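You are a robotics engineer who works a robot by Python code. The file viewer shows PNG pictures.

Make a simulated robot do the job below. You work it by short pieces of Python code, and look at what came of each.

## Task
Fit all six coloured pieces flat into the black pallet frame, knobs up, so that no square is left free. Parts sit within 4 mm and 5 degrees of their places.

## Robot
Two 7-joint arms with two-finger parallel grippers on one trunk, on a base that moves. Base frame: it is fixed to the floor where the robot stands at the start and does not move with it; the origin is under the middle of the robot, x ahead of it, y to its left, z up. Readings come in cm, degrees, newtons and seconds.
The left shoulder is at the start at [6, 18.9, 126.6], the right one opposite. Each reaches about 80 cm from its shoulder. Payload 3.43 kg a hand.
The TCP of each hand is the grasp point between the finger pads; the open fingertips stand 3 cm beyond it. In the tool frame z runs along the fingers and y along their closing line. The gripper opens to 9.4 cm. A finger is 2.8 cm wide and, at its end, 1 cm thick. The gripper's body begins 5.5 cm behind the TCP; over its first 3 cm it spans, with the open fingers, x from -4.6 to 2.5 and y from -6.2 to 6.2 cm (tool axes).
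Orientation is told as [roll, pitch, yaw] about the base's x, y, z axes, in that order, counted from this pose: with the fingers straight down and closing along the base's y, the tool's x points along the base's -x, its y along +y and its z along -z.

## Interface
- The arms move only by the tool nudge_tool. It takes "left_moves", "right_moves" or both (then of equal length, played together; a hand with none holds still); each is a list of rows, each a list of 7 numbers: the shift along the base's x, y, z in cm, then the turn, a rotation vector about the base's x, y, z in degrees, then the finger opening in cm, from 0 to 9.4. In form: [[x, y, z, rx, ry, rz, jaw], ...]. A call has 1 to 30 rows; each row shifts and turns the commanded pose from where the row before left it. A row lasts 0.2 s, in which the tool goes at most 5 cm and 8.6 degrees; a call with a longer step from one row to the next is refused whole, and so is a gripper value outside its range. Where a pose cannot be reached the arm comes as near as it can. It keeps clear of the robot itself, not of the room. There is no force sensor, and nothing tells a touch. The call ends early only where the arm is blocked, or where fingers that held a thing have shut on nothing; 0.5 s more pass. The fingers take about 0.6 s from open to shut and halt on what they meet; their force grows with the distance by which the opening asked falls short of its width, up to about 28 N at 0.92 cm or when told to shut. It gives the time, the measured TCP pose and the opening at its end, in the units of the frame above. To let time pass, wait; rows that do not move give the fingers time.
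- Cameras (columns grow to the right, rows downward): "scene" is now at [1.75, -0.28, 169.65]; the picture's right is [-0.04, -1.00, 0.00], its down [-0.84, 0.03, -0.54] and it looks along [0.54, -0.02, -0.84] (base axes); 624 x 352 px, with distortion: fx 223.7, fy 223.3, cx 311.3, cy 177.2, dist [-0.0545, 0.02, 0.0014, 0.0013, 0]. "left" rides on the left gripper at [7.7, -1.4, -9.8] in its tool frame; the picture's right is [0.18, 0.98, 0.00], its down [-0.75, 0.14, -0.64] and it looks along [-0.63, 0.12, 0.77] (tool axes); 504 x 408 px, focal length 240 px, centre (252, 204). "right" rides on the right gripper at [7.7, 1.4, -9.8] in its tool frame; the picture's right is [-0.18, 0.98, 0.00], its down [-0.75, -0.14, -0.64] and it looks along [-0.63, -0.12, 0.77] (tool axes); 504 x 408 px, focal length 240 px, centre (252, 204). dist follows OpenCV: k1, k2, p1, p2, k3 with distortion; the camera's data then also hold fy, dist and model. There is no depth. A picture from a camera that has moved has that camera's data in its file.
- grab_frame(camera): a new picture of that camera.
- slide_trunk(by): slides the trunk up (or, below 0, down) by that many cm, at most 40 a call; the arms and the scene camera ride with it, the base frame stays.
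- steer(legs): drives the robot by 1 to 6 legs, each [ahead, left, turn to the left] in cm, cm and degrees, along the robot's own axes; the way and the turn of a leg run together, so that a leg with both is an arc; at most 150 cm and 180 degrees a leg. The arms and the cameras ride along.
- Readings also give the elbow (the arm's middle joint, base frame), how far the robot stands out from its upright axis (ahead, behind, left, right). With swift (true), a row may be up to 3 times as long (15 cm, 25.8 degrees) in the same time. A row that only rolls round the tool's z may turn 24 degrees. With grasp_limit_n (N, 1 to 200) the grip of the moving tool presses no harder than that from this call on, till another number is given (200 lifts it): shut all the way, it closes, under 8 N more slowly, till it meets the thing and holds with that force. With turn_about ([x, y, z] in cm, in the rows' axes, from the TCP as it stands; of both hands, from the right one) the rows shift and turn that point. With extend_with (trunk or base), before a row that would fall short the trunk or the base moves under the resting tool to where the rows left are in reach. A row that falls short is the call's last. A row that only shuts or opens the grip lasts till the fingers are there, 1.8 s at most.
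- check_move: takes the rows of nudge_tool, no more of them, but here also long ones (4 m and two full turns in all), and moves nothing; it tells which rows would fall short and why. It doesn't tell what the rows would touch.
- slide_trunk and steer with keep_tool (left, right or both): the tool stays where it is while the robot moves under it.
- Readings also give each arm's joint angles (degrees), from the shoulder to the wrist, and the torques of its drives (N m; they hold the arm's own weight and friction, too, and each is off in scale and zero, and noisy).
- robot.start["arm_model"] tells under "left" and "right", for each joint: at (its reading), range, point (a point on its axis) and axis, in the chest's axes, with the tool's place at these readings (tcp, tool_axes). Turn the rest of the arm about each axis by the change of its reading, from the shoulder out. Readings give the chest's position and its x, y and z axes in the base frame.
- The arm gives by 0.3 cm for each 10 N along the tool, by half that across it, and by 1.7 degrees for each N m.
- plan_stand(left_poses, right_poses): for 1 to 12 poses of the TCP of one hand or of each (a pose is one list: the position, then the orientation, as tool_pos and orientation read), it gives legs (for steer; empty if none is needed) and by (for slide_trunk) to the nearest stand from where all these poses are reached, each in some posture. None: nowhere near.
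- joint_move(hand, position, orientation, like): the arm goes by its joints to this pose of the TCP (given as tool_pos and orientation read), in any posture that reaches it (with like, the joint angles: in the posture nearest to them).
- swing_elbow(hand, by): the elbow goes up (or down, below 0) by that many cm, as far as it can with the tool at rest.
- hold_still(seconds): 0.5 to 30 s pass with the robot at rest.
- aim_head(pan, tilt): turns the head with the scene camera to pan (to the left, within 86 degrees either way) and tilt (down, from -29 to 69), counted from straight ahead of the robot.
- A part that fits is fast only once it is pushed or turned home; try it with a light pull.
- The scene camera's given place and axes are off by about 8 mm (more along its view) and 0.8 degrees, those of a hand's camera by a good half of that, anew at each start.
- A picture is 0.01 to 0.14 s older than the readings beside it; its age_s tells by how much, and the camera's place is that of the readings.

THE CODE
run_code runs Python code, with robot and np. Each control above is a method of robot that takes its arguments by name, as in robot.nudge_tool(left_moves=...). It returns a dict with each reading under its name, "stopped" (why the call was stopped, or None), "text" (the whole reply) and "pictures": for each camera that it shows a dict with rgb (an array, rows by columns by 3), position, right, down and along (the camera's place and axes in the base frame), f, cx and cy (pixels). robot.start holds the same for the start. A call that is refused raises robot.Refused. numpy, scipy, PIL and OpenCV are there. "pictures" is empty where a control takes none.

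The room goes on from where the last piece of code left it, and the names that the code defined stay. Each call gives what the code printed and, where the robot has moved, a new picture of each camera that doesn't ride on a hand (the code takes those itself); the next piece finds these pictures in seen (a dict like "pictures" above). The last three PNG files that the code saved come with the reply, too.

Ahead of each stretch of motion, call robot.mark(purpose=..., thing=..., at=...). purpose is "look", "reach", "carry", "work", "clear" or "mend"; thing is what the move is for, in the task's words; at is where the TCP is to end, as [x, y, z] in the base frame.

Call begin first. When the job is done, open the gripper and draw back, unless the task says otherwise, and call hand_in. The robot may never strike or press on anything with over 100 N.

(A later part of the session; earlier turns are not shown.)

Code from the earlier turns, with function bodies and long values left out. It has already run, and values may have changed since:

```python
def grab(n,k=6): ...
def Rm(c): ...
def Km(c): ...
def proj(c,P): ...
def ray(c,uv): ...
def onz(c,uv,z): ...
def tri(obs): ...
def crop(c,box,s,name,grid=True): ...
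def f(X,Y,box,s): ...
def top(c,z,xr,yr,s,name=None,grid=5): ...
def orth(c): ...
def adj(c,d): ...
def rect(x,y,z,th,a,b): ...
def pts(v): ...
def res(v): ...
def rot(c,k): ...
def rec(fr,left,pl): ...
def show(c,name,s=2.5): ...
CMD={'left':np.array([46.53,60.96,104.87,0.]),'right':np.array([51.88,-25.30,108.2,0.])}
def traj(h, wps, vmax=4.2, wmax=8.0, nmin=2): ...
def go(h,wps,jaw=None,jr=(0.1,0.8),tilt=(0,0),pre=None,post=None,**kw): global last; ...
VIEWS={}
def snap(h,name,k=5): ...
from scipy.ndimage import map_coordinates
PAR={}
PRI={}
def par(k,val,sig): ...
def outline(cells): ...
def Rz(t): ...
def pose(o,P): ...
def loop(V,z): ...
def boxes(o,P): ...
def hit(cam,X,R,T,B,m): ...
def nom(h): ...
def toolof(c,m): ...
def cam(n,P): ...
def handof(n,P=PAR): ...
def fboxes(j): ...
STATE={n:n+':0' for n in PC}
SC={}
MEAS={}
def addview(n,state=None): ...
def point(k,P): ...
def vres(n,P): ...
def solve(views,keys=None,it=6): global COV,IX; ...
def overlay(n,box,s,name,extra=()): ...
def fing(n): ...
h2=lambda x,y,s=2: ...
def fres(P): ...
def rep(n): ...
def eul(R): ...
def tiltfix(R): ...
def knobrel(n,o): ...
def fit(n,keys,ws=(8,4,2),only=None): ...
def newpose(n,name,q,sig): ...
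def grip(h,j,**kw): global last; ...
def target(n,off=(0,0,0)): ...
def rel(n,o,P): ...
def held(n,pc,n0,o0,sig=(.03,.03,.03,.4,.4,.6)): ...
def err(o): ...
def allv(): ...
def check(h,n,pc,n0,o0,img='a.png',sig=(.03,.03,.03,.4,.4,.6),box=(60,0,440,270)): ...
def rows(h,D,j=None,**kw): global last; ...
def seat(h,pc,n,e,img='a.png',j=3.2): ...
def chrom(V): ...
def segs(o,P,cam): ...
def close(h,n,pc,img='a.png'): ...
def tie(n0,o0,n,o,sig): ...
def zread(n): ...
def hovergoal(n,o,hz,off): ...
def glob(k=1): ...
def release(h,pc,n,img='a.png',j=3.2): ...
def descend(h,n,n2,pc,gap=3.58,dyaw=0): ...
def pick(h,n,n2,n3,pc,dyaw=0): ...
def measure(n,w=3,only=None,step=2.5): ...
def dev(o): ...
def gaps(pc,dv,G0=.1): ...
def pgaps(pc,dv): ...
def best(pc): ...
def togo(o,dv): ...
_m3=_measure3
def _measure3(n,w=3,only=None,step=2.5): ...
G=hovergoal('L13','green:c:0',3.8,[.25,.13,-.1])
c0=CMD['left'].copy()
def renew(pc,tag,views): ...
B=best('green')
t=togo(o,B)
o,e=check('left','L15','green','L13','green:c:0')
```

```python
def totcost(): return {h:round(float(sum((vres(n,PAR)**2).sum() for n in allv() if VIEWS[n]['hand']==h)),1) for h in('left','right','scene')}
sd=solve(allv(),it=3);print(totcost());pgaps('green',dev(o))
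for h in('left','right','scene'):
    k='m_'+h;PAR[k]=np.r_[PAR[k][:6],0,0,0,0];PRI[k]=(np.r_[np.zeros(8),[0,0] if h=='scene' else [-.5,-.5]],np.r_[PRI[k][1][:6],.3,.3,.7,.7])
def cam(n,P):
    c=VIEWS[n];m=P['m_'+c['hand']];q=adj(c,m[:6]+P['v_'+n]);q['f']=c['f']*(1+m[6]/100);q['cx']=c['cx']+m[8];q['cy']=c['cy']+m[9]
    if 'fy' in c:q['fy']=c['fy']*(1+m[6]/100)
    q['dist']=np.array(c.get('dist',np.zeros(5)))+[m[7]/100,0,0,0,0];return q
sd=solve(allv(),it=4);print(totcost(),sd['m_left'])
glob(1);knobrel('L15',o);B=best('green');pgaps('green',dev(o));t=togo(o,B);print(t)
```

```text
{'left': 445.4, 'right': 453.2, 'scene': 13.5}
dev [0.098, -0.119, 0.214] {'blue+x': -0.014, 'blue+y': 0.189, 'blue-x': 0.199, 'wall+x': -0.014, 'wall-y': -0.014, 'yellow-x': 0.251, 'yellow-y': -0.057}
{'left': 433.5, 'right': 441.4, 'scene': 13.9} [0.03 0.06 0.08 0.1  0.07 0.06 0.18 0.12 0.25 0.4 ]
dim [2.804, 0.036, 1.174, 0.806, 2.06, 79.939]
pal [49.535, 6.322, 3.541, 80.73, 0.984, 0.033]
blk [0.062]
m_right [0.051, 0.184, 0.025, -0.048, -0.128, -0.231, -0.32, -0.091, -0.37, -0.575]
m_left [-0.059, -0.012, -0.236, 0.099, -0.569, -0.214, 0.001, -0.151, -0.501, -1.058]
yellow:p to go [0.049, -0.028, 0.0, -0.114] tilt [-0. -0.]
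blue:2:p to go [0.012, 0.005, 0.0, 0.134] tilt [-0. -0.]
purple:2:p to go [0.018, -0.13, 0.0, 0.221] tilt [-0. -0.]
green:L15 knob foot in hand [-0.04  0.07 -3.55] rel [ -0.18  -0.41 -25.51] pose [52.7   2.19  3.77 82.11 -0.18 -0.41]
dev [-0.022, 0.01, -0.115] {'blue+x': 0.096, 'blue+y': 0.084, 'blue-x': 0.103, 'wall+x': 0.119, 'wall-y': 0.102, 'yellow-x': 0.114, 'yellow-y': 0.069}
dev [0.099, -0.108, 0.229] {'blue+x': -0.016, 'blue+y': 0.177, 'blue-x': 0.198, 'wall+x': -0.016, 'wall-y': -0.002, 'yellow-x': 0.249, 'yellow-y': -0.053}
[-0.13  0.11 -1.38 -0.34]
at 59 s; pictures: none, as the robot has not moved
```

```python
rows('left',[[t[0],t[1],-.03,-.3]])
o,e=check('left','L16','green','L13','green:c:0',img=None);pgaps('green',dev(o));t=togo(o,B);print(t)
```

```text
stopped None cmd [52.91  2.52 86.79 28.82] read [52.84, 2.28, 86.84] [0.0, -0.1, 28.6] jaw 1.48 tq [-0.03, -13.92, -8.36, -2.73, 0.13, -0.04, -0.09]
L16 fit [52.65  2.28 86.83] [-0.03  0.03 28.81] cam [52.65  2.34 86.89] [-0.07  0.04 28.69] read [52.84  2.28 86.84] [ 0.  -0.1 28.6] cmd [52.91  2.52 86.79 28.82]
green:L16 knob foot in hand [-0.04  0.07 -3.55] rel [ -0.2   -0.41 -25.5 ] pose [52.58  2.31  3.31 82.11 -0.22 -0.41]
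green:L16 to go [0.01, -0.016, -1.377, 0.232] tilt [-0.22 -0.41]
dev [-0.009, 0.017, -0.232] {'blue+x': 0.076, 'blue+y': 0.072, 'blue-x': 0.119, 'wall+x': 0.103, 'wall-y': 0.1, 'yellow-x': 0.119, 'yellow-y': 0.072}
[-0.01 -0.01 -1.38  0.12]
at 59 s; pictures: scene
```

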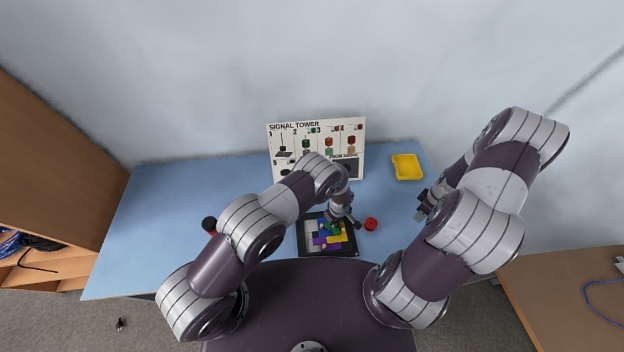

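```python
rows('left',[[0,0,-.15,0],[0,0,-.25,0],[0,0,-.3,0]])
o,e=check('left','L17','green','L13','green:c:0',sig=(.05,.03,.05,.5,1,1));pgaps('green',dev(o));t=togo(o,B);print(t)
if t[2]>-.8 and np.abs(tiltfix(pose(o,PAR)[0])).max()<1.3:
    rows('left',[[0,0,t[2]*.55,0],[0,0,t[2]*.45,0]])
    o,e=check('left','L18','green','L13','green:c:0',sig=(.05,.03,.05,.5,1,1));pgaps('green',dev(o))
    if e[2]>-.12: release('left','green','L19')
```

```text
stopped None cmd [52.91  2.52 86.09 28.82] read [52.75, 2.36, 86.25] [0.0, -0.1, 28.6] jaw 1.48 tq [0.02, -14.91, -7.72, -2.52, 0.14, -0.17, -0.11]
L17 fit [52.63  2.33 86.17] [ 0.02  0.   28.76] cam [52.61  2.48 86.11] [ 0.02  0.04 28.64] read [52.75  2.36 86.25] [ 0.  -0.1 28.6] cmd [52.91  2.52 86.09 28.82]
green:L17 knob foot in hand [-0.04  0.06 -3.55] rel [ -0.18  -0.64 -25.77] pose [52.57  2.36  3.   81.45 -0.13 -0.64]
green:L17 to go [0.021, -0.064, -0.721, 0.545] tilt [-0.13 -0.64]
dev [-0.017, 0.066, -0.545] {'blue+x': 0.062, 'blue+y': -0.0, 'blue-x': 0.118, 'wall+x': 0.104, 'wall-y': 0.126, 'yellow-x': 0.087, 'yellow-y': 0.113}
[-0.   -0.06 -0.72  0.43]
stopped None cmd [52.91  2.52 85.37 28.82] read [52.64, 2.42, 85.52] [-0.1, -0.1, 28.8] jaw 1.48 tq [-0.91, -14.48, -7.3, -1.66, 0.11, 0.07, -0.12]
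L18 fit [52.57  2.32 85.43] [-0.07 -0.02 28.92] cam [52.73  2.35 85.43] [-0.11 -0.06 28.73] read [52.64  2.42 85.52] [-0.1 -0.1 28.8] cmd [52.91  2.52 85.37 28.82]
green:L18 knob foot in hand [-0.05  0.05 -3.57] rel [ -0.09  -0.43 -25.27] pose [52.52  2.33  3.65 80.69 -0.11 -0.49]
green:L18 to go [0.076, -0.033, 0.041, -0.11] tilt [-0.11 -0.49]
dev [-0.074, 0.038, 0.11] {'blue+x': 0.154, 'blue+y': 0.04, 'blue-x': 0.034, 'wall+x': 0.166, 'wall-y': 0.14, 'yellow-x': 0.079, 'yellow-y': 0.101}
stopped None [52.62, 2.43, 85.53] [0.0, -0.1, 28.8] jaw 3.2 61.6
L19 fit [52.54  2.33 85.47] [-0.08  0.02 28.96] cam [52.7   2.37 85.43] [-0.04 -0.06 28.73] read [52.62  2.43 85.53] [ 0.  -0.1 28.8] cmd [52.91  2.52 85.37 28.82]
green:p knob foot in hand [-0.04  0.02 -3.57] rel [  0.08   0.02 -25.45] pose [52.5   2.32  3.51]
green:p to go [0.096, -0.026, 0.0, 0.03] tilt [-0. -0.]
at 62 s; pictures: scene, a.png
```

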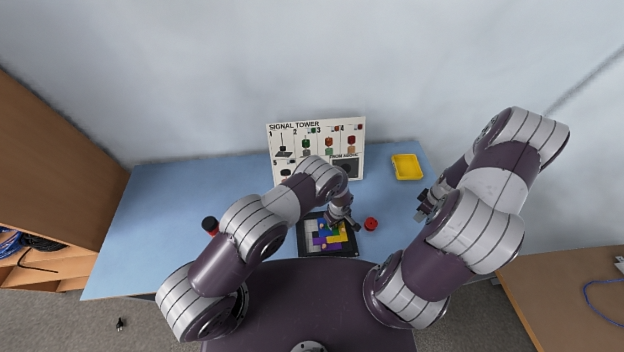

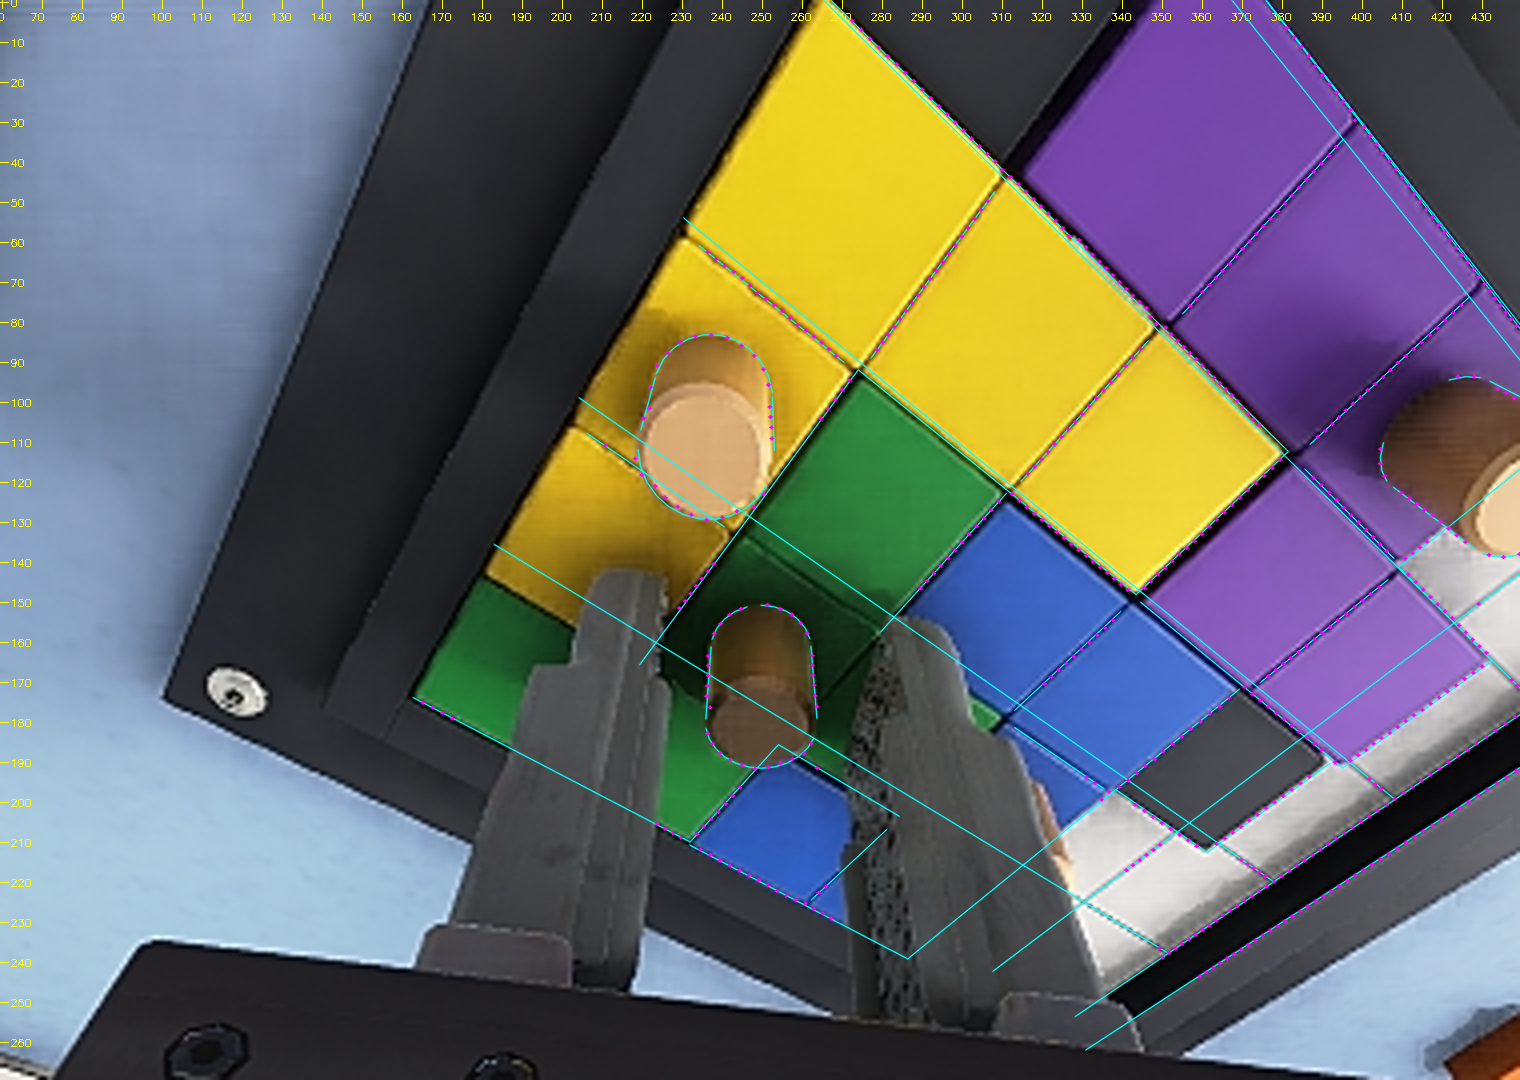

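```python
q=PAR['orange:0'];c0=CMD['left'].copy();print(q)
robot.mark(purpose='reach',thing='orange piece',at=[q[0],q[1],84.6])
go('left',[c0+[0,0,3.2,0],c0+[-.4,3.5,5.8,-2],[q[0]+.5,q[1]-3,90.8,q[2]+1],[q[0]+.25,q[1]+.1,88.0,q[2]]],jaw=4.0,jr=(.3,.35))
snap('left','L20');addview('L20');fit('L20',['v_L20','orange:0'],only=['orange:0'],ws=(10,6,3,2));rep('L20');d=knobrel('L20','orange:0');print(d)
overlay('L20',(0,0,504,300),3,'b.png')
dy=eul(rel('L20','orange:0',PAR)[0])[2];m=len(MEAS['L20']['orange:0'][0]);print(m)
if m>80 and np.abs(d[:2]).max()<.7: pick('left','L20','L21','L22','orange',dy)
```

```text
[49.26 29.25 13.05]
10 rows; stopped None cmd [49.51 29.35 88.   13.05] read [49.36, 29.28, 88.07] [0.2, 0.3, 13.0] jaw 3.99 j [-9.6, 43.0, 43.3, 101.3, 0.5, -7.3, 22.2] chest [17.17, 14.8, 126.59]
L20 fit [49.3  29.28 87.94] [ 0.27  0.32 13.11] cam [49.3  29.28 87.87] [ 0.28  0.33 13.11] read [49.36 29.28 88.07] [ 0.2  0.3 13. ] cmd [49.51 29.35 88.   13.05]
orange:0 knob foot in hand [ 0.01  0.01 -6.83] rel [-0.27 -0.32 -0.03] pose [49.26 29.32 13.08]
[-0.04  0.03 -6.83]
116
orange:0 knob foot in hand [ 0.01  0.01 -6.83] rel [-0.27 -0.32 -0.03] pose [49.26 29.32 13.08]
5 rows; stopped None cmd [49.48 29.38 84.75 13.02] read [49.31, 29.21, 84.9] [0.3, 0.3, 13.0] jaw 3.99 j [-9.7, 49.1, 44.0, 96.2, 0.9, -9.1, 21.9] chest [17.15, 14.8, 126.59]
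L21 fit [49.34 29.26 84.83] [ 0.35  0.22 13.13] cam [49.33 29.25 84.68] [ 0.34  0.25 13.13] read [49.31 29.21 84.9 ] [ 0.3  0.3 13. ] cmd [49.48 29.38 84.75 13.02]
orange:b:0 knob foot in hand [ 0.06 -0.01 -3.72] rel [-0.35 -0.22 -0.12] pose [49.38 29.27 13.01]
samples 116
stopped None [49.26, 29.31, 84.85] [0.1, 0.2, 13.0] jaw 1.47 66.5
L22 fit [49.19 29.26 84.84] [ 0.01  0.27 13.04] cam [49.19 29.26 84.76] [ 0.02  0.29 13.04] read [49.26 29.31 84.85] [ 0.1  0.2 13. ] cmd [49.48 29.38 84.75 13.02]
orange:c:0 knob foot in hand [ 0.08  0.07 -3.73] rel [-0.01 -0.27  0.15] pose [49.24 29.34 13.19]
orange:c:0 knob foot in hand [ 0.08  0.07 -3.73] rel [-0.06 -0.27  0.14] pose [49.24 29.35 13.18]
at 67 s; pictures: scene, b.png, a.png
```

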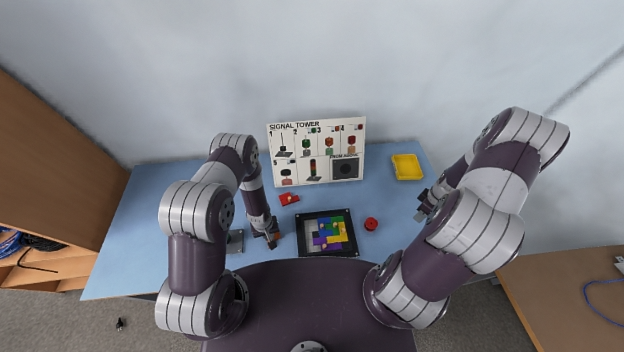

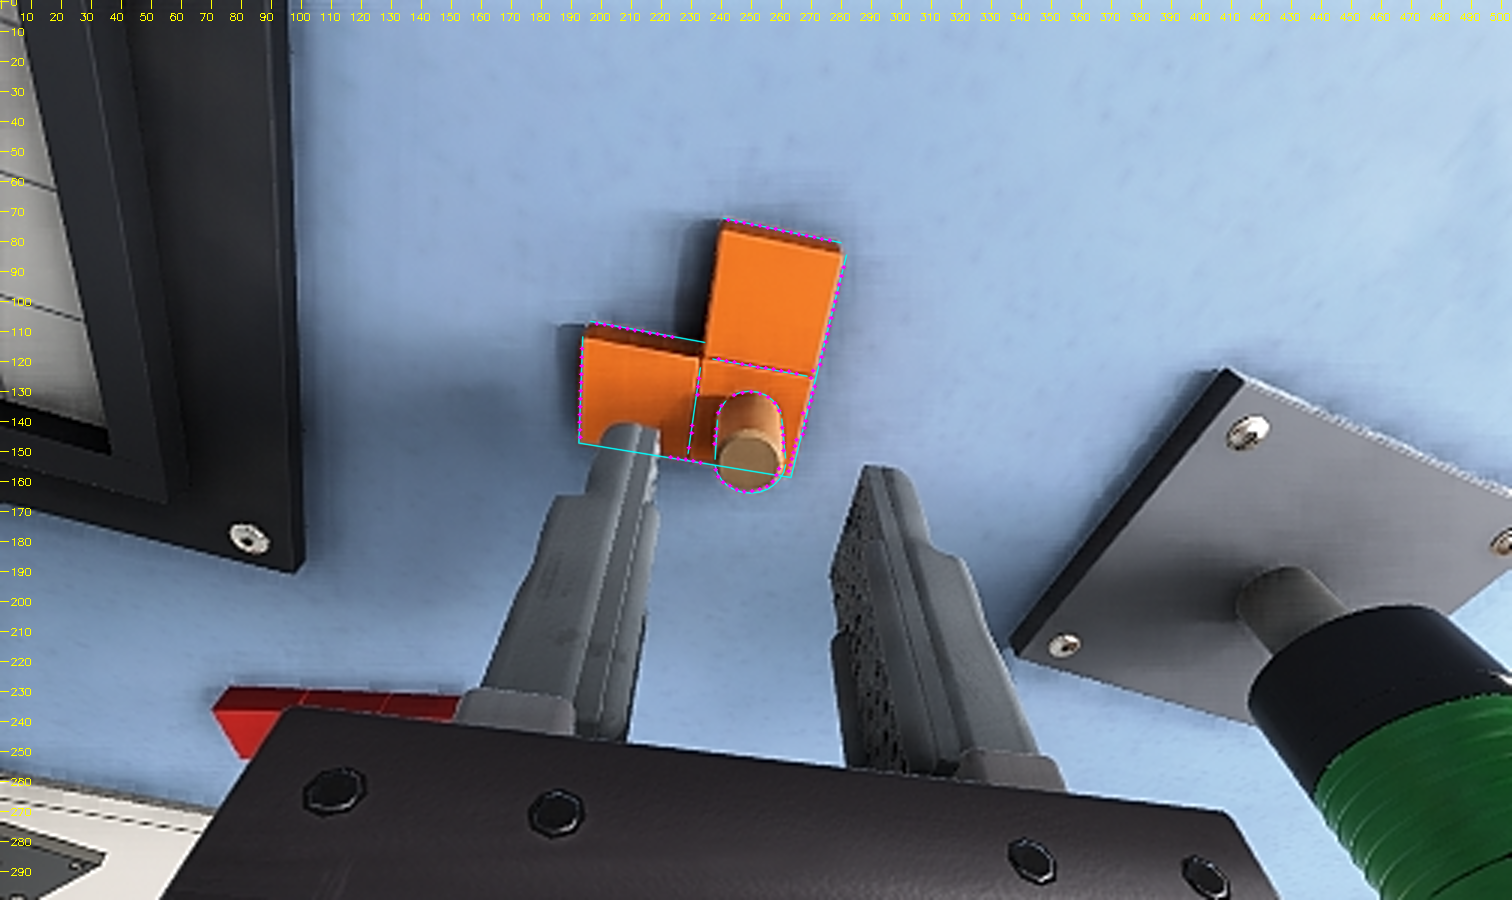

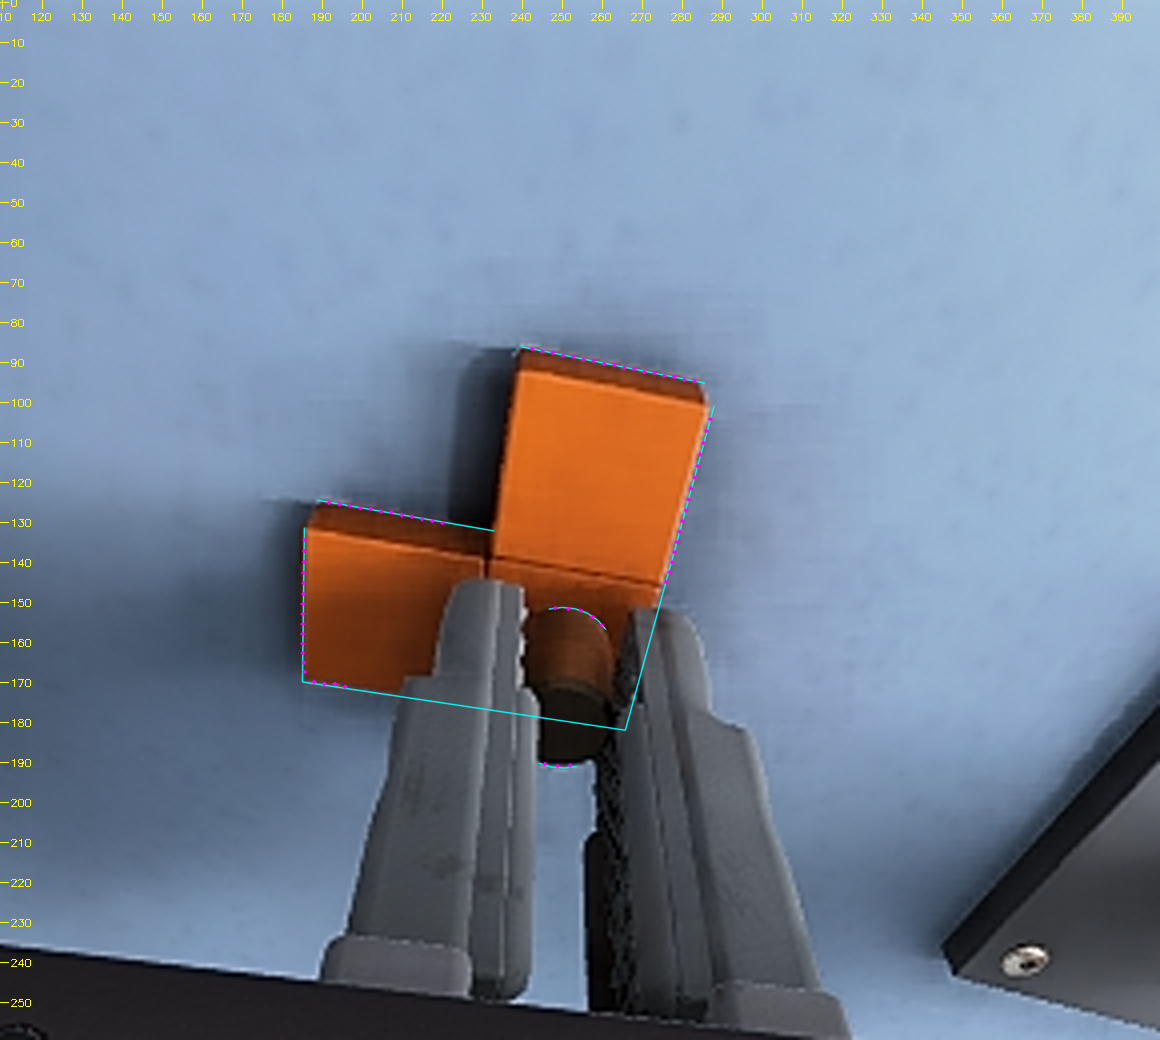

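```python
G=hovergoal('L22','orange:c:0',2.1,[.25,.13+.25,-.1]);print(G)
robot.mark(purpose='carry',thing='orange piece',at=(G[:3]-[0,.25,2.1]).tolist())
c0=CMD['left'].copy()
go('left',[c0+[0,0,2.5,0],c0+[-.7,-2,5,9],G+[.3,1.3,2,-4],G+[0,.1,.6,0],G])
o,e=check('left','L23','orange','L22','orange:c:0')
for pc in('purple','blue','yellow'): renew(pc,'3',['L19','L23'])
glob(2);knobrel('L23',o);B=best('orange');pgaps('orange',dev(o));t=togo(o,B);print(t)
```

```text
[43.82 13.27 87.64 93.4 ]
14 rows; stopped None cmd [43.82 13.27 87.64 93.4 ] read [43.76, 13.11, 87.85] [-0.2, 0.0, 93.2] jaw 1.47 j [-44.9, 44.4, 41.5, 97.7, -0.3, -3.9, 138.3] chest [17.06, 14.76, 126.66]
L23 fit [43.64 13.13 87.85] [-0.2   0.32 93.24] cam [43.59 13.24 87.96] [-0.17  0.14 93.16] read [43.76 13.11 87.85] [-0.2  0.  93.2] cmd [43.82 13.27 87.64 93.4 ]
orange:L23 knob foot in hand [ 0.08  0.06 -3.74] rel [-0.05 -0.34  0.33] pose [43.59 13.19 93.56 82.94  0.04 -0.25]
orange:L23 to go [-0.084, -0.215, -2.209, -0.022] tilt [ 0.04 -0.25]
dim [2.806, 0.037, 1.174, 0.803, 2.06, 79.987]
pal [49.538, 6.348, 3.557, 80.772, 0.992, 0.035]
blk [0.061]
m_right [0.052, 0.211, -0.002, -0.056, -0.128, -0.217, -0.363, -0.088, -0.433, -0.628]
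m_left [-0.074, -0.006, -0.291, 0.071, -0.626, -0.188, -0.01, -0.13, -0.641, -1.335]
yellow:3:p to go [0.074, -0.01, 0.0, 0.097] tilt [-0. -0.]
green:p to go [0.125, -0.005, 0.0, 0.263] tilt [-0. -0.]
blue:3:p to go [0.037, 0.029, 0.0, 0.613] tilt [-0. -0.]
purple:3:p to go [0.012, -0.126, 0.0, 0.273] tilt [-0. -0.]
orange:L23 knob foot in hand [ 0.06  0.07 -3.69] rel [-0.06 -0.33  0.39] pose [43.59 13.21 93.53 82.98  0.21 -0.3 ]
dev [0.016, 0.063, -0.134] {'purple+x': 0.097, 'purple-y': 0.033, 'wall+y': 0.034, 'wall-x': 0.106}
dev [0.1, 0.206, -0.027] {'purple+x': 0.005, 'purple-y': 0.173, 'wall+y': -0.106, 'wall-x': 0.198}
[-0.07 -0.15 -2.21 -0.11]
at 70 s; pictures: scene, a.png
```

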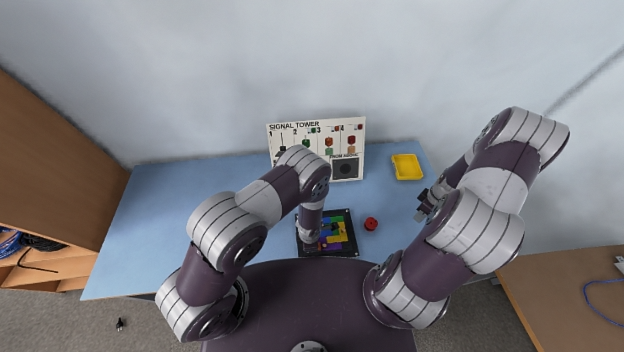

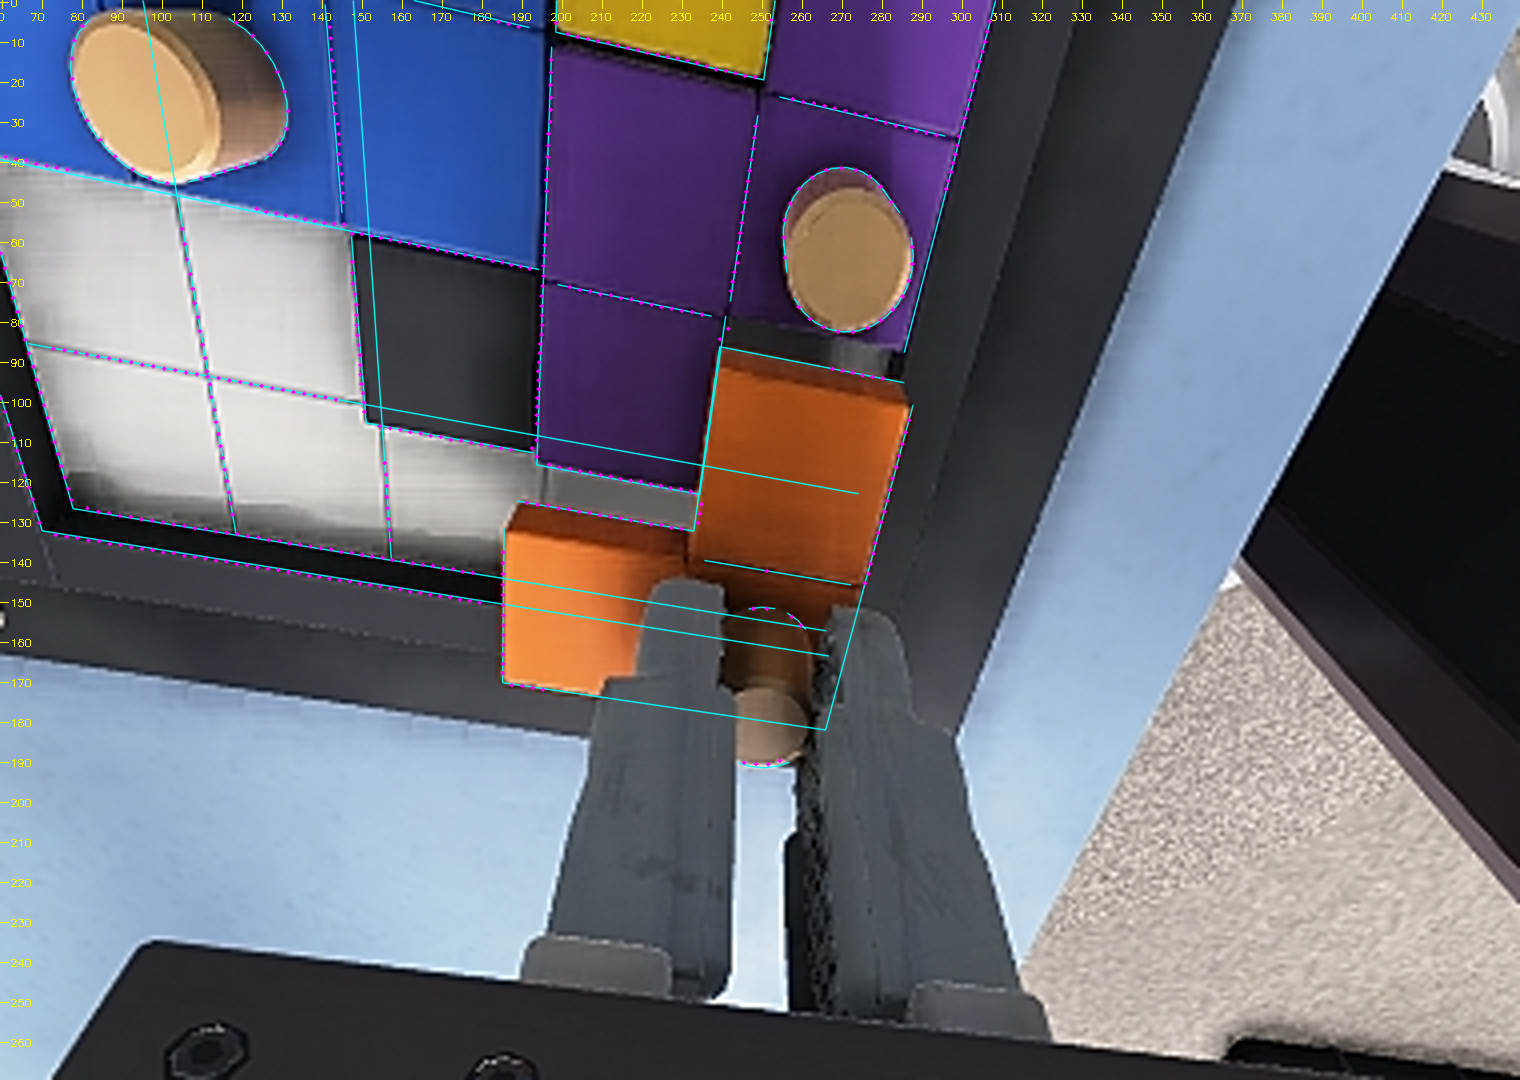

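```python
t=togo(o,[0.0,.22,-.1]);dz=t[2]+1.03
rows('left',[[t[0]*.7,t[1]*.7,dz*.35,0],[t[0]*.3,t[1]*.3,dz*.4,0],[0,0,dz*.25,0]])
o,e=check('left','L24','orange','L22','orange:c:0');pgaps('orange',dev(o))
```

```text
stopped None cmd [43.72 13.28 86.46 93.4 ] read [43.49, 13.12, 86.63] [-0.1, 0.0, 93.1] jaw 1.47 tq [0.25, -11.57, -5.66, -0.2, 0.07, -0.18, -0.08]
L24 fit [43.51 13.21 86.53] [-0.21  0.12 93.13] cam [43.48 13.3  86.63] [-0.06  0.19 93.16] read [43.49 13.12 86.63] [-0.1  0.  93.1] cmd [43.72 13.28 86.46 93.4 ]
orange:L24 knob foot in hand [ 0.07  0.07 -3.68] rel [-0.07 -0.22  0.45] pose [43.45 13.27 93.58 81.68  0.12 -0.27]
orange:L24 to go [0.051, -0.268, -0.908, -0.027] tilt [ 0.12 -0.27]
dev [-0.034, 0.27, 0.027] {'purple+x': 0.135, 'purple-y': 0.236, 'wall+y': -0.172, 'wall-x': 0.066}
at 71 s; pictures: scene, a.png
```

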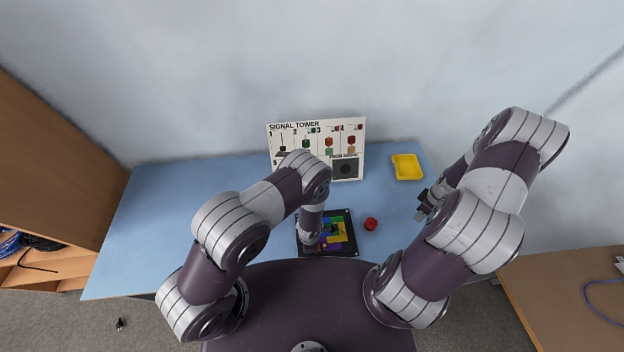

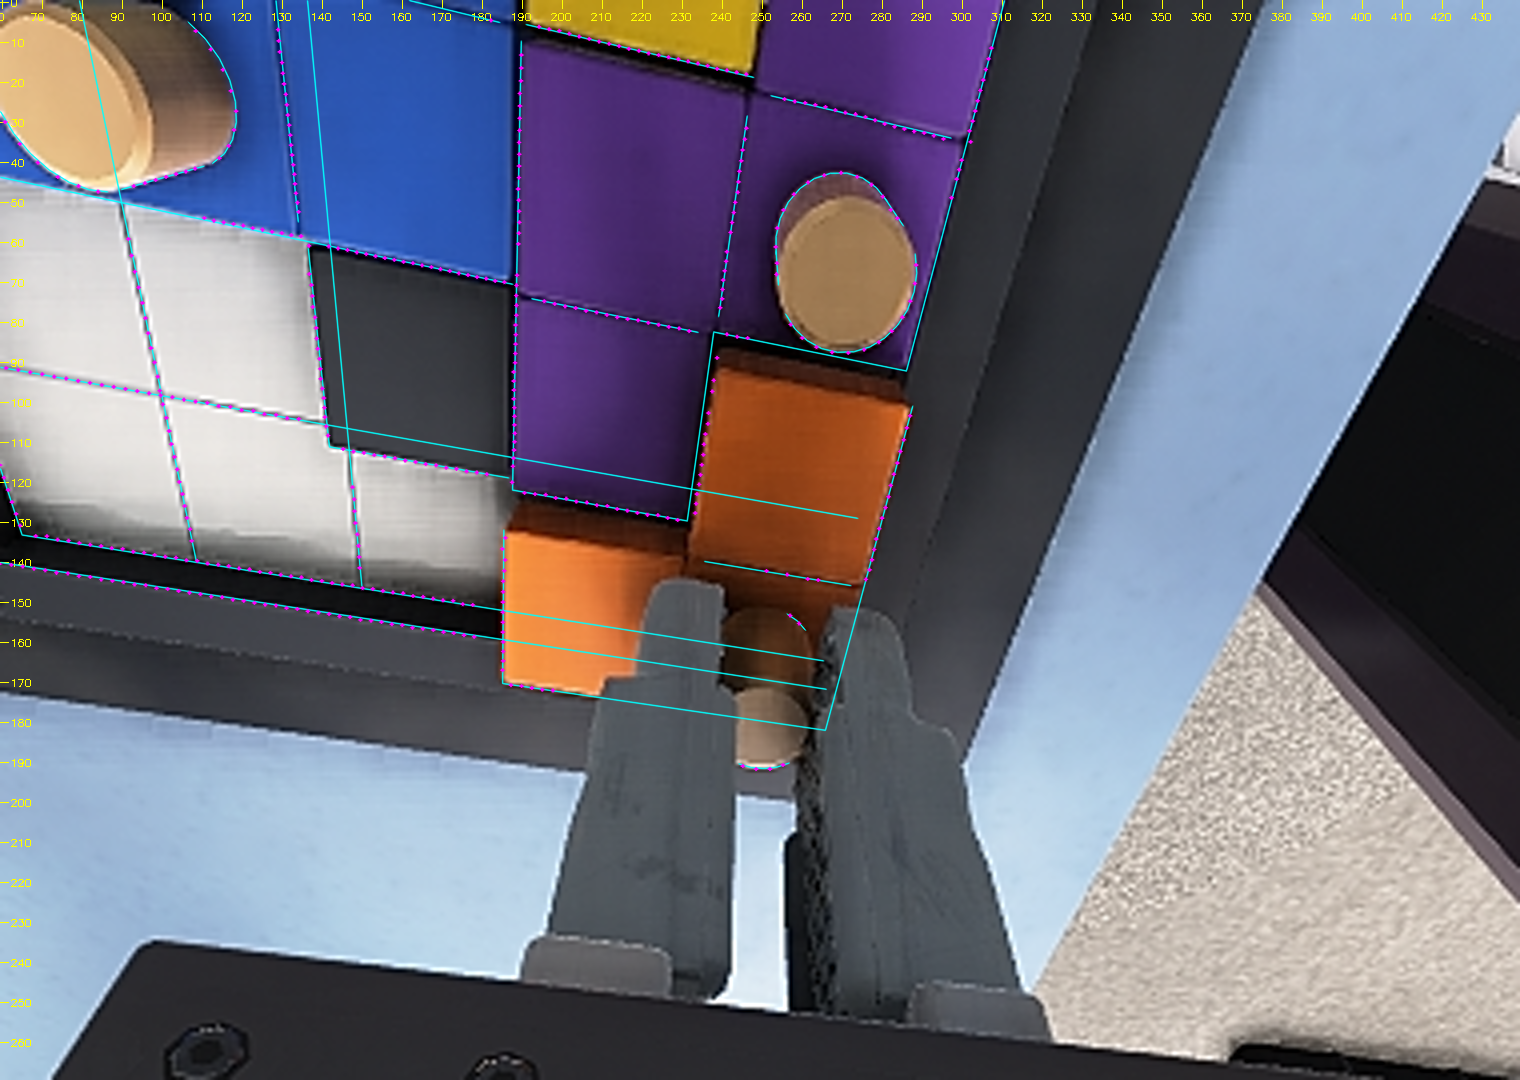

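```python
rows('left',[[.025,-.14,0,0],[.02,-.13,0,0]])
STATE['purple']='purple:4:p';par('purple:4:p',PAR['purple:3:p'],[.3,.3,2])
def check(h,n,pc,n0,o0,img='a.png',sig=(.03,.03,.03,.4,.4,.6),box=(60,0,440,270),free=[]):
    snap(h,n);addview(n);o=held(n,pc,n0,o0,sig)
    placed=[x for x in SC[n] if x.endswith(':p')]
    fit(n,['v_'+n,o]+free,only=['pal',o]+placed,ws=(6,3,2,2))
    rep(n);knobrel(n,o);e=err(o)
    for x in free:err(x)
    if img: overlay(n,box,4,img)
    return o,e
o,e=check('left','L25','orange','L22','orange:c:0',free=['purple:4:p']);pgaps('orange',dev(o))
```

```text
stopped None cmd [43.77 13.01 86.46 93.4 ] read [43.5, 12.95, 86.54] [-0.1, 0.2, 93.2] jaw 1.47 tq [-0.47, -10.83, -6.19, -0.67, 0.11, -0.16, -0.09]
L25 fit [43.59 12.95 86.51] [-0.21  0.04 93.13] cam [43.66 12.94 86.59] [-0.09  0.08 93.21] read [43.5  12.95 86.54] [-0.1  0.2 93.2] cmd [43.77 13.01 86.46 93.4 ]
orange:L25 knob foot in hand [ 0.07  0.07 -3.68] rel [-0.05 -0.24  0.45] pose [43.54 13.02 93.58 81.65  0.21 -0.25]
orange:L25 to go [-0.037, -0.019, -0.878, -0.024] tilt [ 0.21 -0.25]
purple:4:p to go [0.0, -0.084, 0.0, -0.105] tilt [-0. -0.]
dev [0.038, 0.017, 0.024] {'purple+x': 0.058, 'purple-y': 0.027, 'wall+y': 0.082, 'wall-x': 0.138}
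at 72 s; pictures: scene, a.png
```

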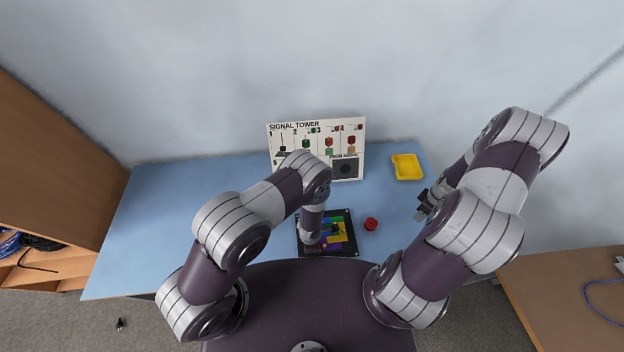

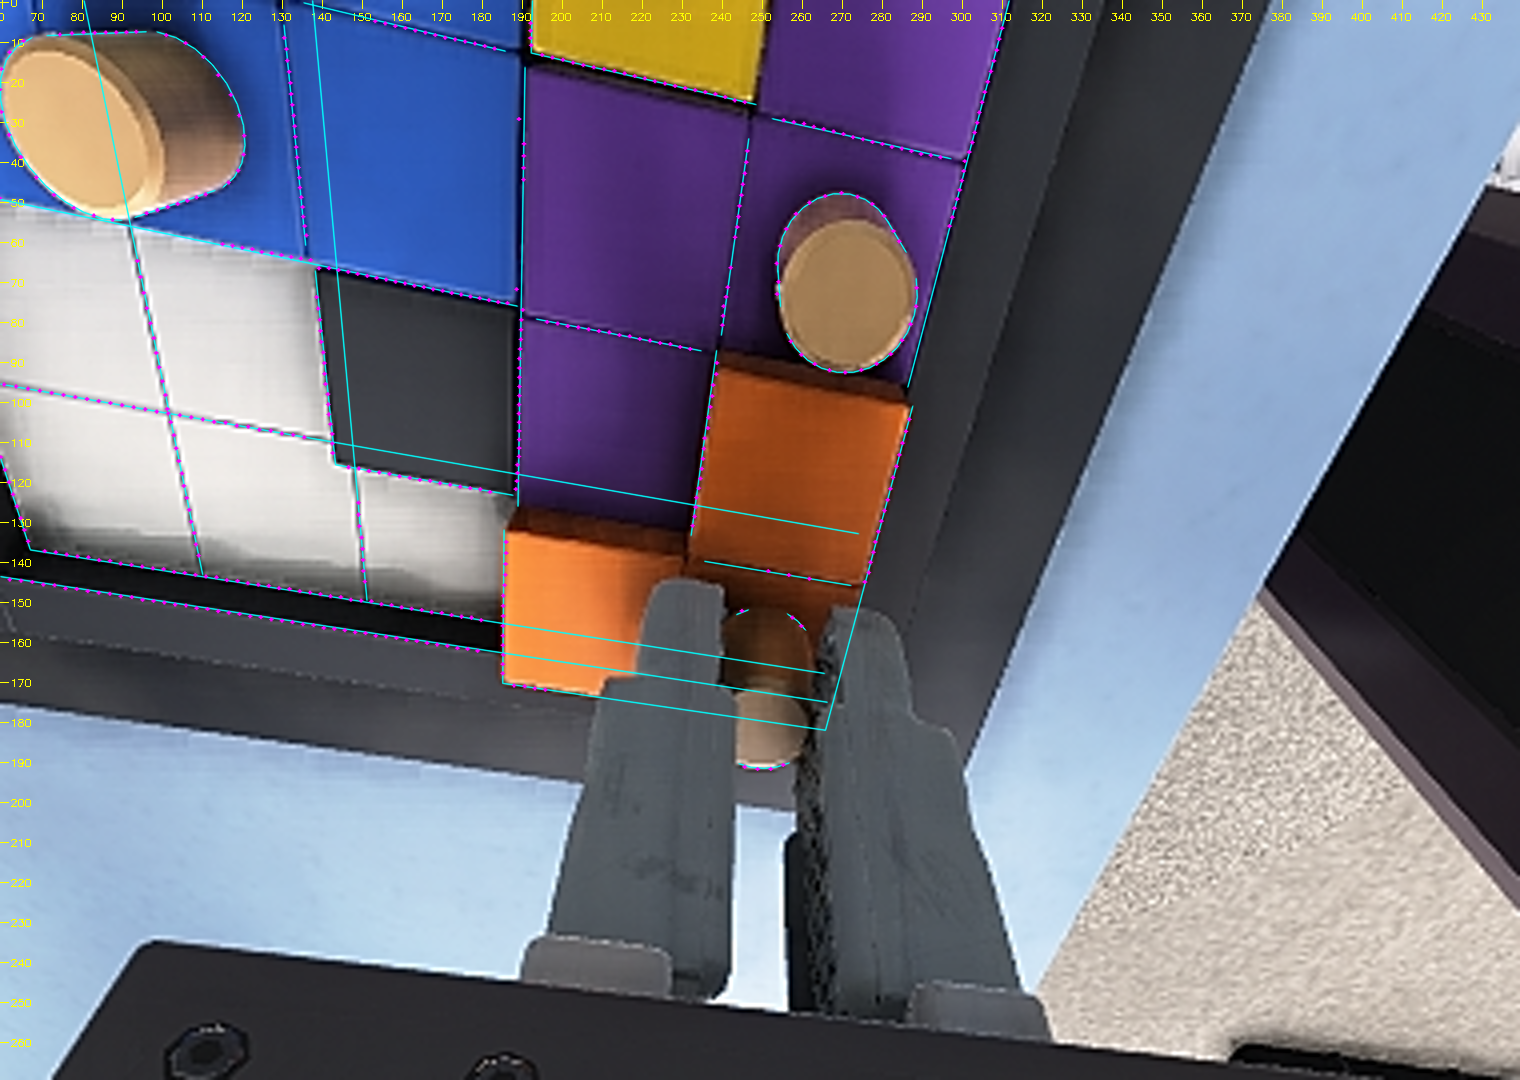

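```python
rows('left',[[-.02,0,-.2,0],[-.02,0,-.25,0]])
o,e=check('left','L26','orange','L22','orange:c:0',sig=(.05,.03,.05,.5,1,1),img=None);pgaps('orange',dev(o));t=togo(o,[-.02,0,0])
if t[2]>-.55 and np.abs(tiltfix(pose(o,PAR)[0])).max()<1.3:
    rows('left',[[t[0],0,t[2]*.6,0],[0,0,t[2]*.4-.04,0]])
    o,e=check('left','L27','orange','L22','orange:c:0',sig=(.05,.03,.05,.5,1,1));pgaps('orange',dev(o))
    if e[2]>-.1 and dev(o)[0]<.04: release('left','orange','L28')
```

```text
stopped None cmd [43.73 13.01 86.01 93.4 ] read [43.55, 12.89, 86.17] [-0.1, 0.2, 93.2] jaw 1.47 tq [-0.16, -11.11, -6.09, -0.61, 0.04, -0.23, -0.08]
L26 fit [43.58 12.91 86.08] [-0.22  0.05 93.02] cam [43.58 12.86 86.12] [-0.18  0.09 93.19] read [43.55 12.89 86.17] [-0.1  0.2 93.2] cmd [43.73 13.01 86.01 93.4 ]
orange:L26 knob foot in hand [ 0.07  0.07 -3.69] rel [-0.04 -0.22  0.46] pose [43.52 12.98 93.49 81.22  0.18 -0.25]
orange:L26 to go [-0.022, 0.018, -0.451, 0.071] tilt [ 0.18 -0.25]
dev [0.02, -0.02, -0.071] {'purple+x': 0.078, 'purple-y': -0.017, 'wall+y': 0.118, 'wall-x': 0.115}
stopped None cmd [43.69 13.01 85.52 93.4 ] read [43.52, 12.95, 85.66] [-0.2, 0.2, 93.2] jaw 1.47 tq [-0.49, -11.57, -5.59, -0.41, -0.09, -0.21, -0.02]
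L27 fit [43.56 13.   85.59] [-0.29  0.16 93.07] cam [43.51 13.09 85.65] [-0.15  0.19 93.2 ] read [43.52 12.95 85.66] [-0.2  0.2 93.2] cmd [43.69 13.01 85.52 93.4 ]
orange:L27 knob foot in hand [ 0.08  0.06 -3.69] rel [-0.01 -0.2   0.52] pose [43.51 13.07 93.59 80.73  0.06 -0.3 ]
orange:L27 to go [-0.011, -0.066, 0.041, -0.035] tilt [ 0.06 -0.3 ]
dev [0.015, 0.065, 0.035] {'purple+x': 0.081, 'purple-y': 0.076, 'wall+y': 0.033, 'wall-x': 0.114}
stopped None [43.56, 12.85, 85.55] [-0.1, 0.1, 93.2] jaw 3.16 73.5
L28 fit [43.55 12.99 85.53] [-0.22  0.01 93.11] cam [43.55 13.04 85.56] [-0.11  0.01 93.2 ] read [43.56 12.85 85.55] [-0.1  0.1 93.2] cmd [43.69 13.01 85.52 93.4 ]
orange:p knob foot in hand [ 0.04  0.05 -3.58] rel [ 0.22 -0.01  0.6 ] pose [43.51 13.03 93.71]
orange:p to go [-0.003, -0.03, 0.0, -0.154] tilt [-0. -0.]
at 74 s; pictures: scene, a.png
```

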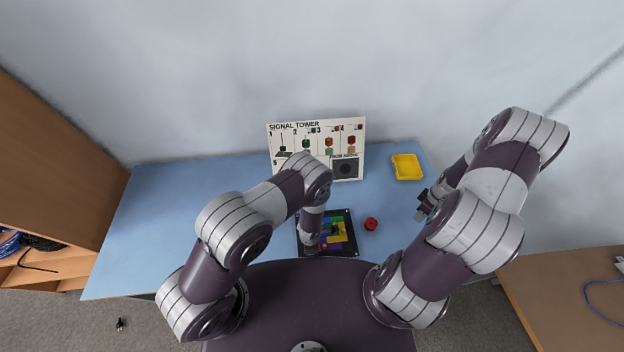

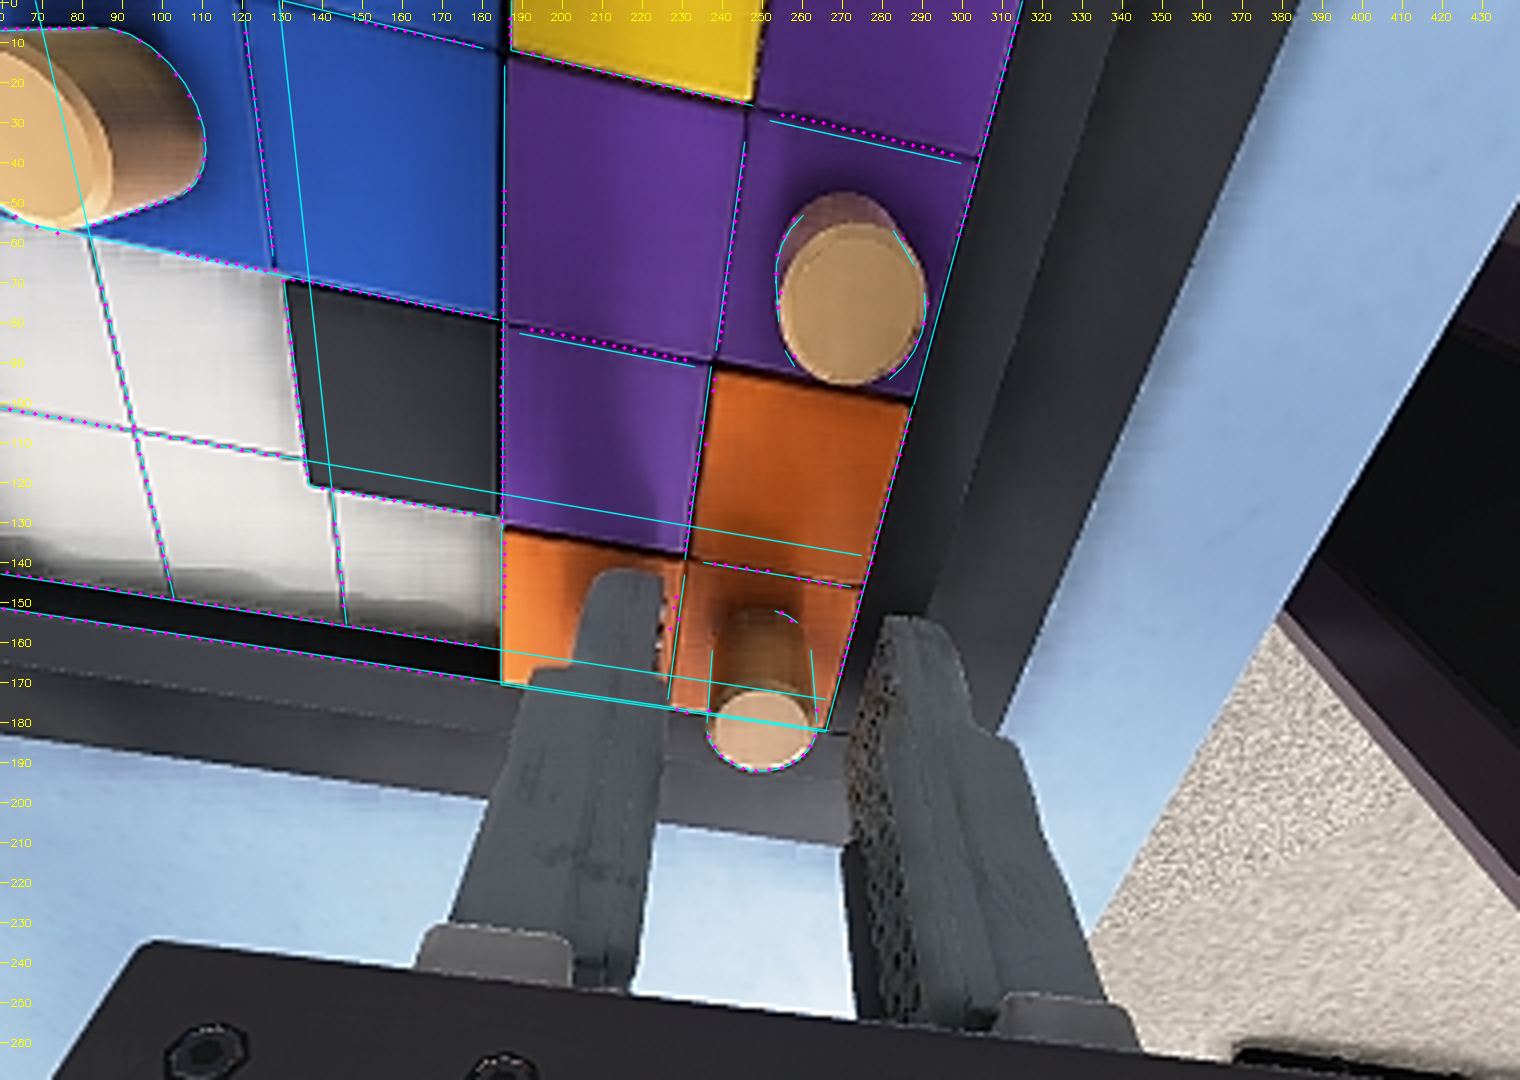

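```python
q=PAR['red:0'];c0=CMD['left'].copy();print(q)
robot.mark(purpose='reach',thing='red piece',at=[q[0],q[1],84.6])
go('left',[c0+[0,0,3.2,0],c0+[3,1.2,5.5,2],[q[0]-2.7,q[1]-1,90.6,q[2]+89],[q[0]+.2,q[1]+.1,88.0,q[2]+90]],jaw=4.0,jr=(.3,.35))
snap('left','L29');addview('L29');fit('L29',['v_L29','red:0'],only=['red:0'],ws=(10,6,3,2));rep('L29');d=knobrel('L29','red:0');print(d)
overlay('L29',(0,0,504,300),3,'b.png')
dy=eul(rel('L29','red:0',PAR)[0])[2]+90;m=len(MEAS['L29']['red:0'][0]);print(m)
if m>80 and np.abs(d[:2]).max()<.7: pick('left','L29','L30','L31','red',dy)
```

```text
[65.95 21.13 19.36]
10 rows; stopped None cmd [ 66.15  21.23  88.   109.36] read [66.09, 21.25, 88.15] [0.1, 0.2, 109.0] jaw 4.0 j [-16.2, 64.2, 20.3, 71.2, 0.5, 24.3, 124.7] chest [17.16, 14.71, 126.91]
L29 fit [66.16 21.15 88.16] [  0.07   0.09 109.06] cam [66.16 21.14 88.1 ] [  0.06   0.15 109.06] read [66.09 21.25 88.15] [  0.1   0.2 109. ] cmd [ 66.15  21.23  88.   109.36]
red:0 knob foot in hand [ 0.06  0.19 -7.  ] rel [  0.09  -0.07 -89.42] pose [65.95 21.14 19.65]
[-0.2  -0.02 -7.  ]
118
red:0 knob foot in hand [ 0.06  0.19 -7.  ] rel [  0.09  -0.07 -89.42] pose [65.95 21.14 19.65]
5 rows; stopped None cmd [ 65.95  21.21  84.58 109.94] read [65.89, 21.16, 84.77] [0.1, -0.1, 110.0] jaw 4.0 j [-16.4, 70.1, 20.0, 66.8, 0.3, 23.1, 126.1] chest [17.16, 14.7, 126.91]
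L30 fit [65.88 21.1  84.74] [  0.14  -0.06 110.05] cam [65.88 21.09 84.72] [  0.15  -0.01 110.05] read [65.89 21.16 84.77] [  0.1  -0.1 110. ] cmd [ 65.95  21.21  84.58 109.94]
red:b:0 knob foot in hand [ 0.02 -0.06 -3.58] rel [ -0.06  -0.14 -90.44] pose [65.92 21.14 19.61]
samples 116
stopped None [65.91, 21.01, 84.77] [-0.1, -0.1, 110.0] jaw 1.46 78.5
L31 fit [65.79 21.24 84.72] [ -0.06   0.01 109.99] cam [65.79 21.23 84.58] [ -0.06   0.06 109.99] read [65.91 21.01 84.77] [ -0.1  -0.1 110. ] cmd [ 65.95  21.21  84.58 109.94]
red:c:0 knob foot in hand [-0.05  0.04 -3.55] rel [  0.01   0.06 -90.88] pose [65.78 21.18 19.11]
red:c:0 knob foot in hand [-0.04  0.04 -3.58] rel [ -0.01   0.03 -90.95] pose [65.76 21.19 19.04]
at 79 s; pictures: scene, b.png, a.png
```

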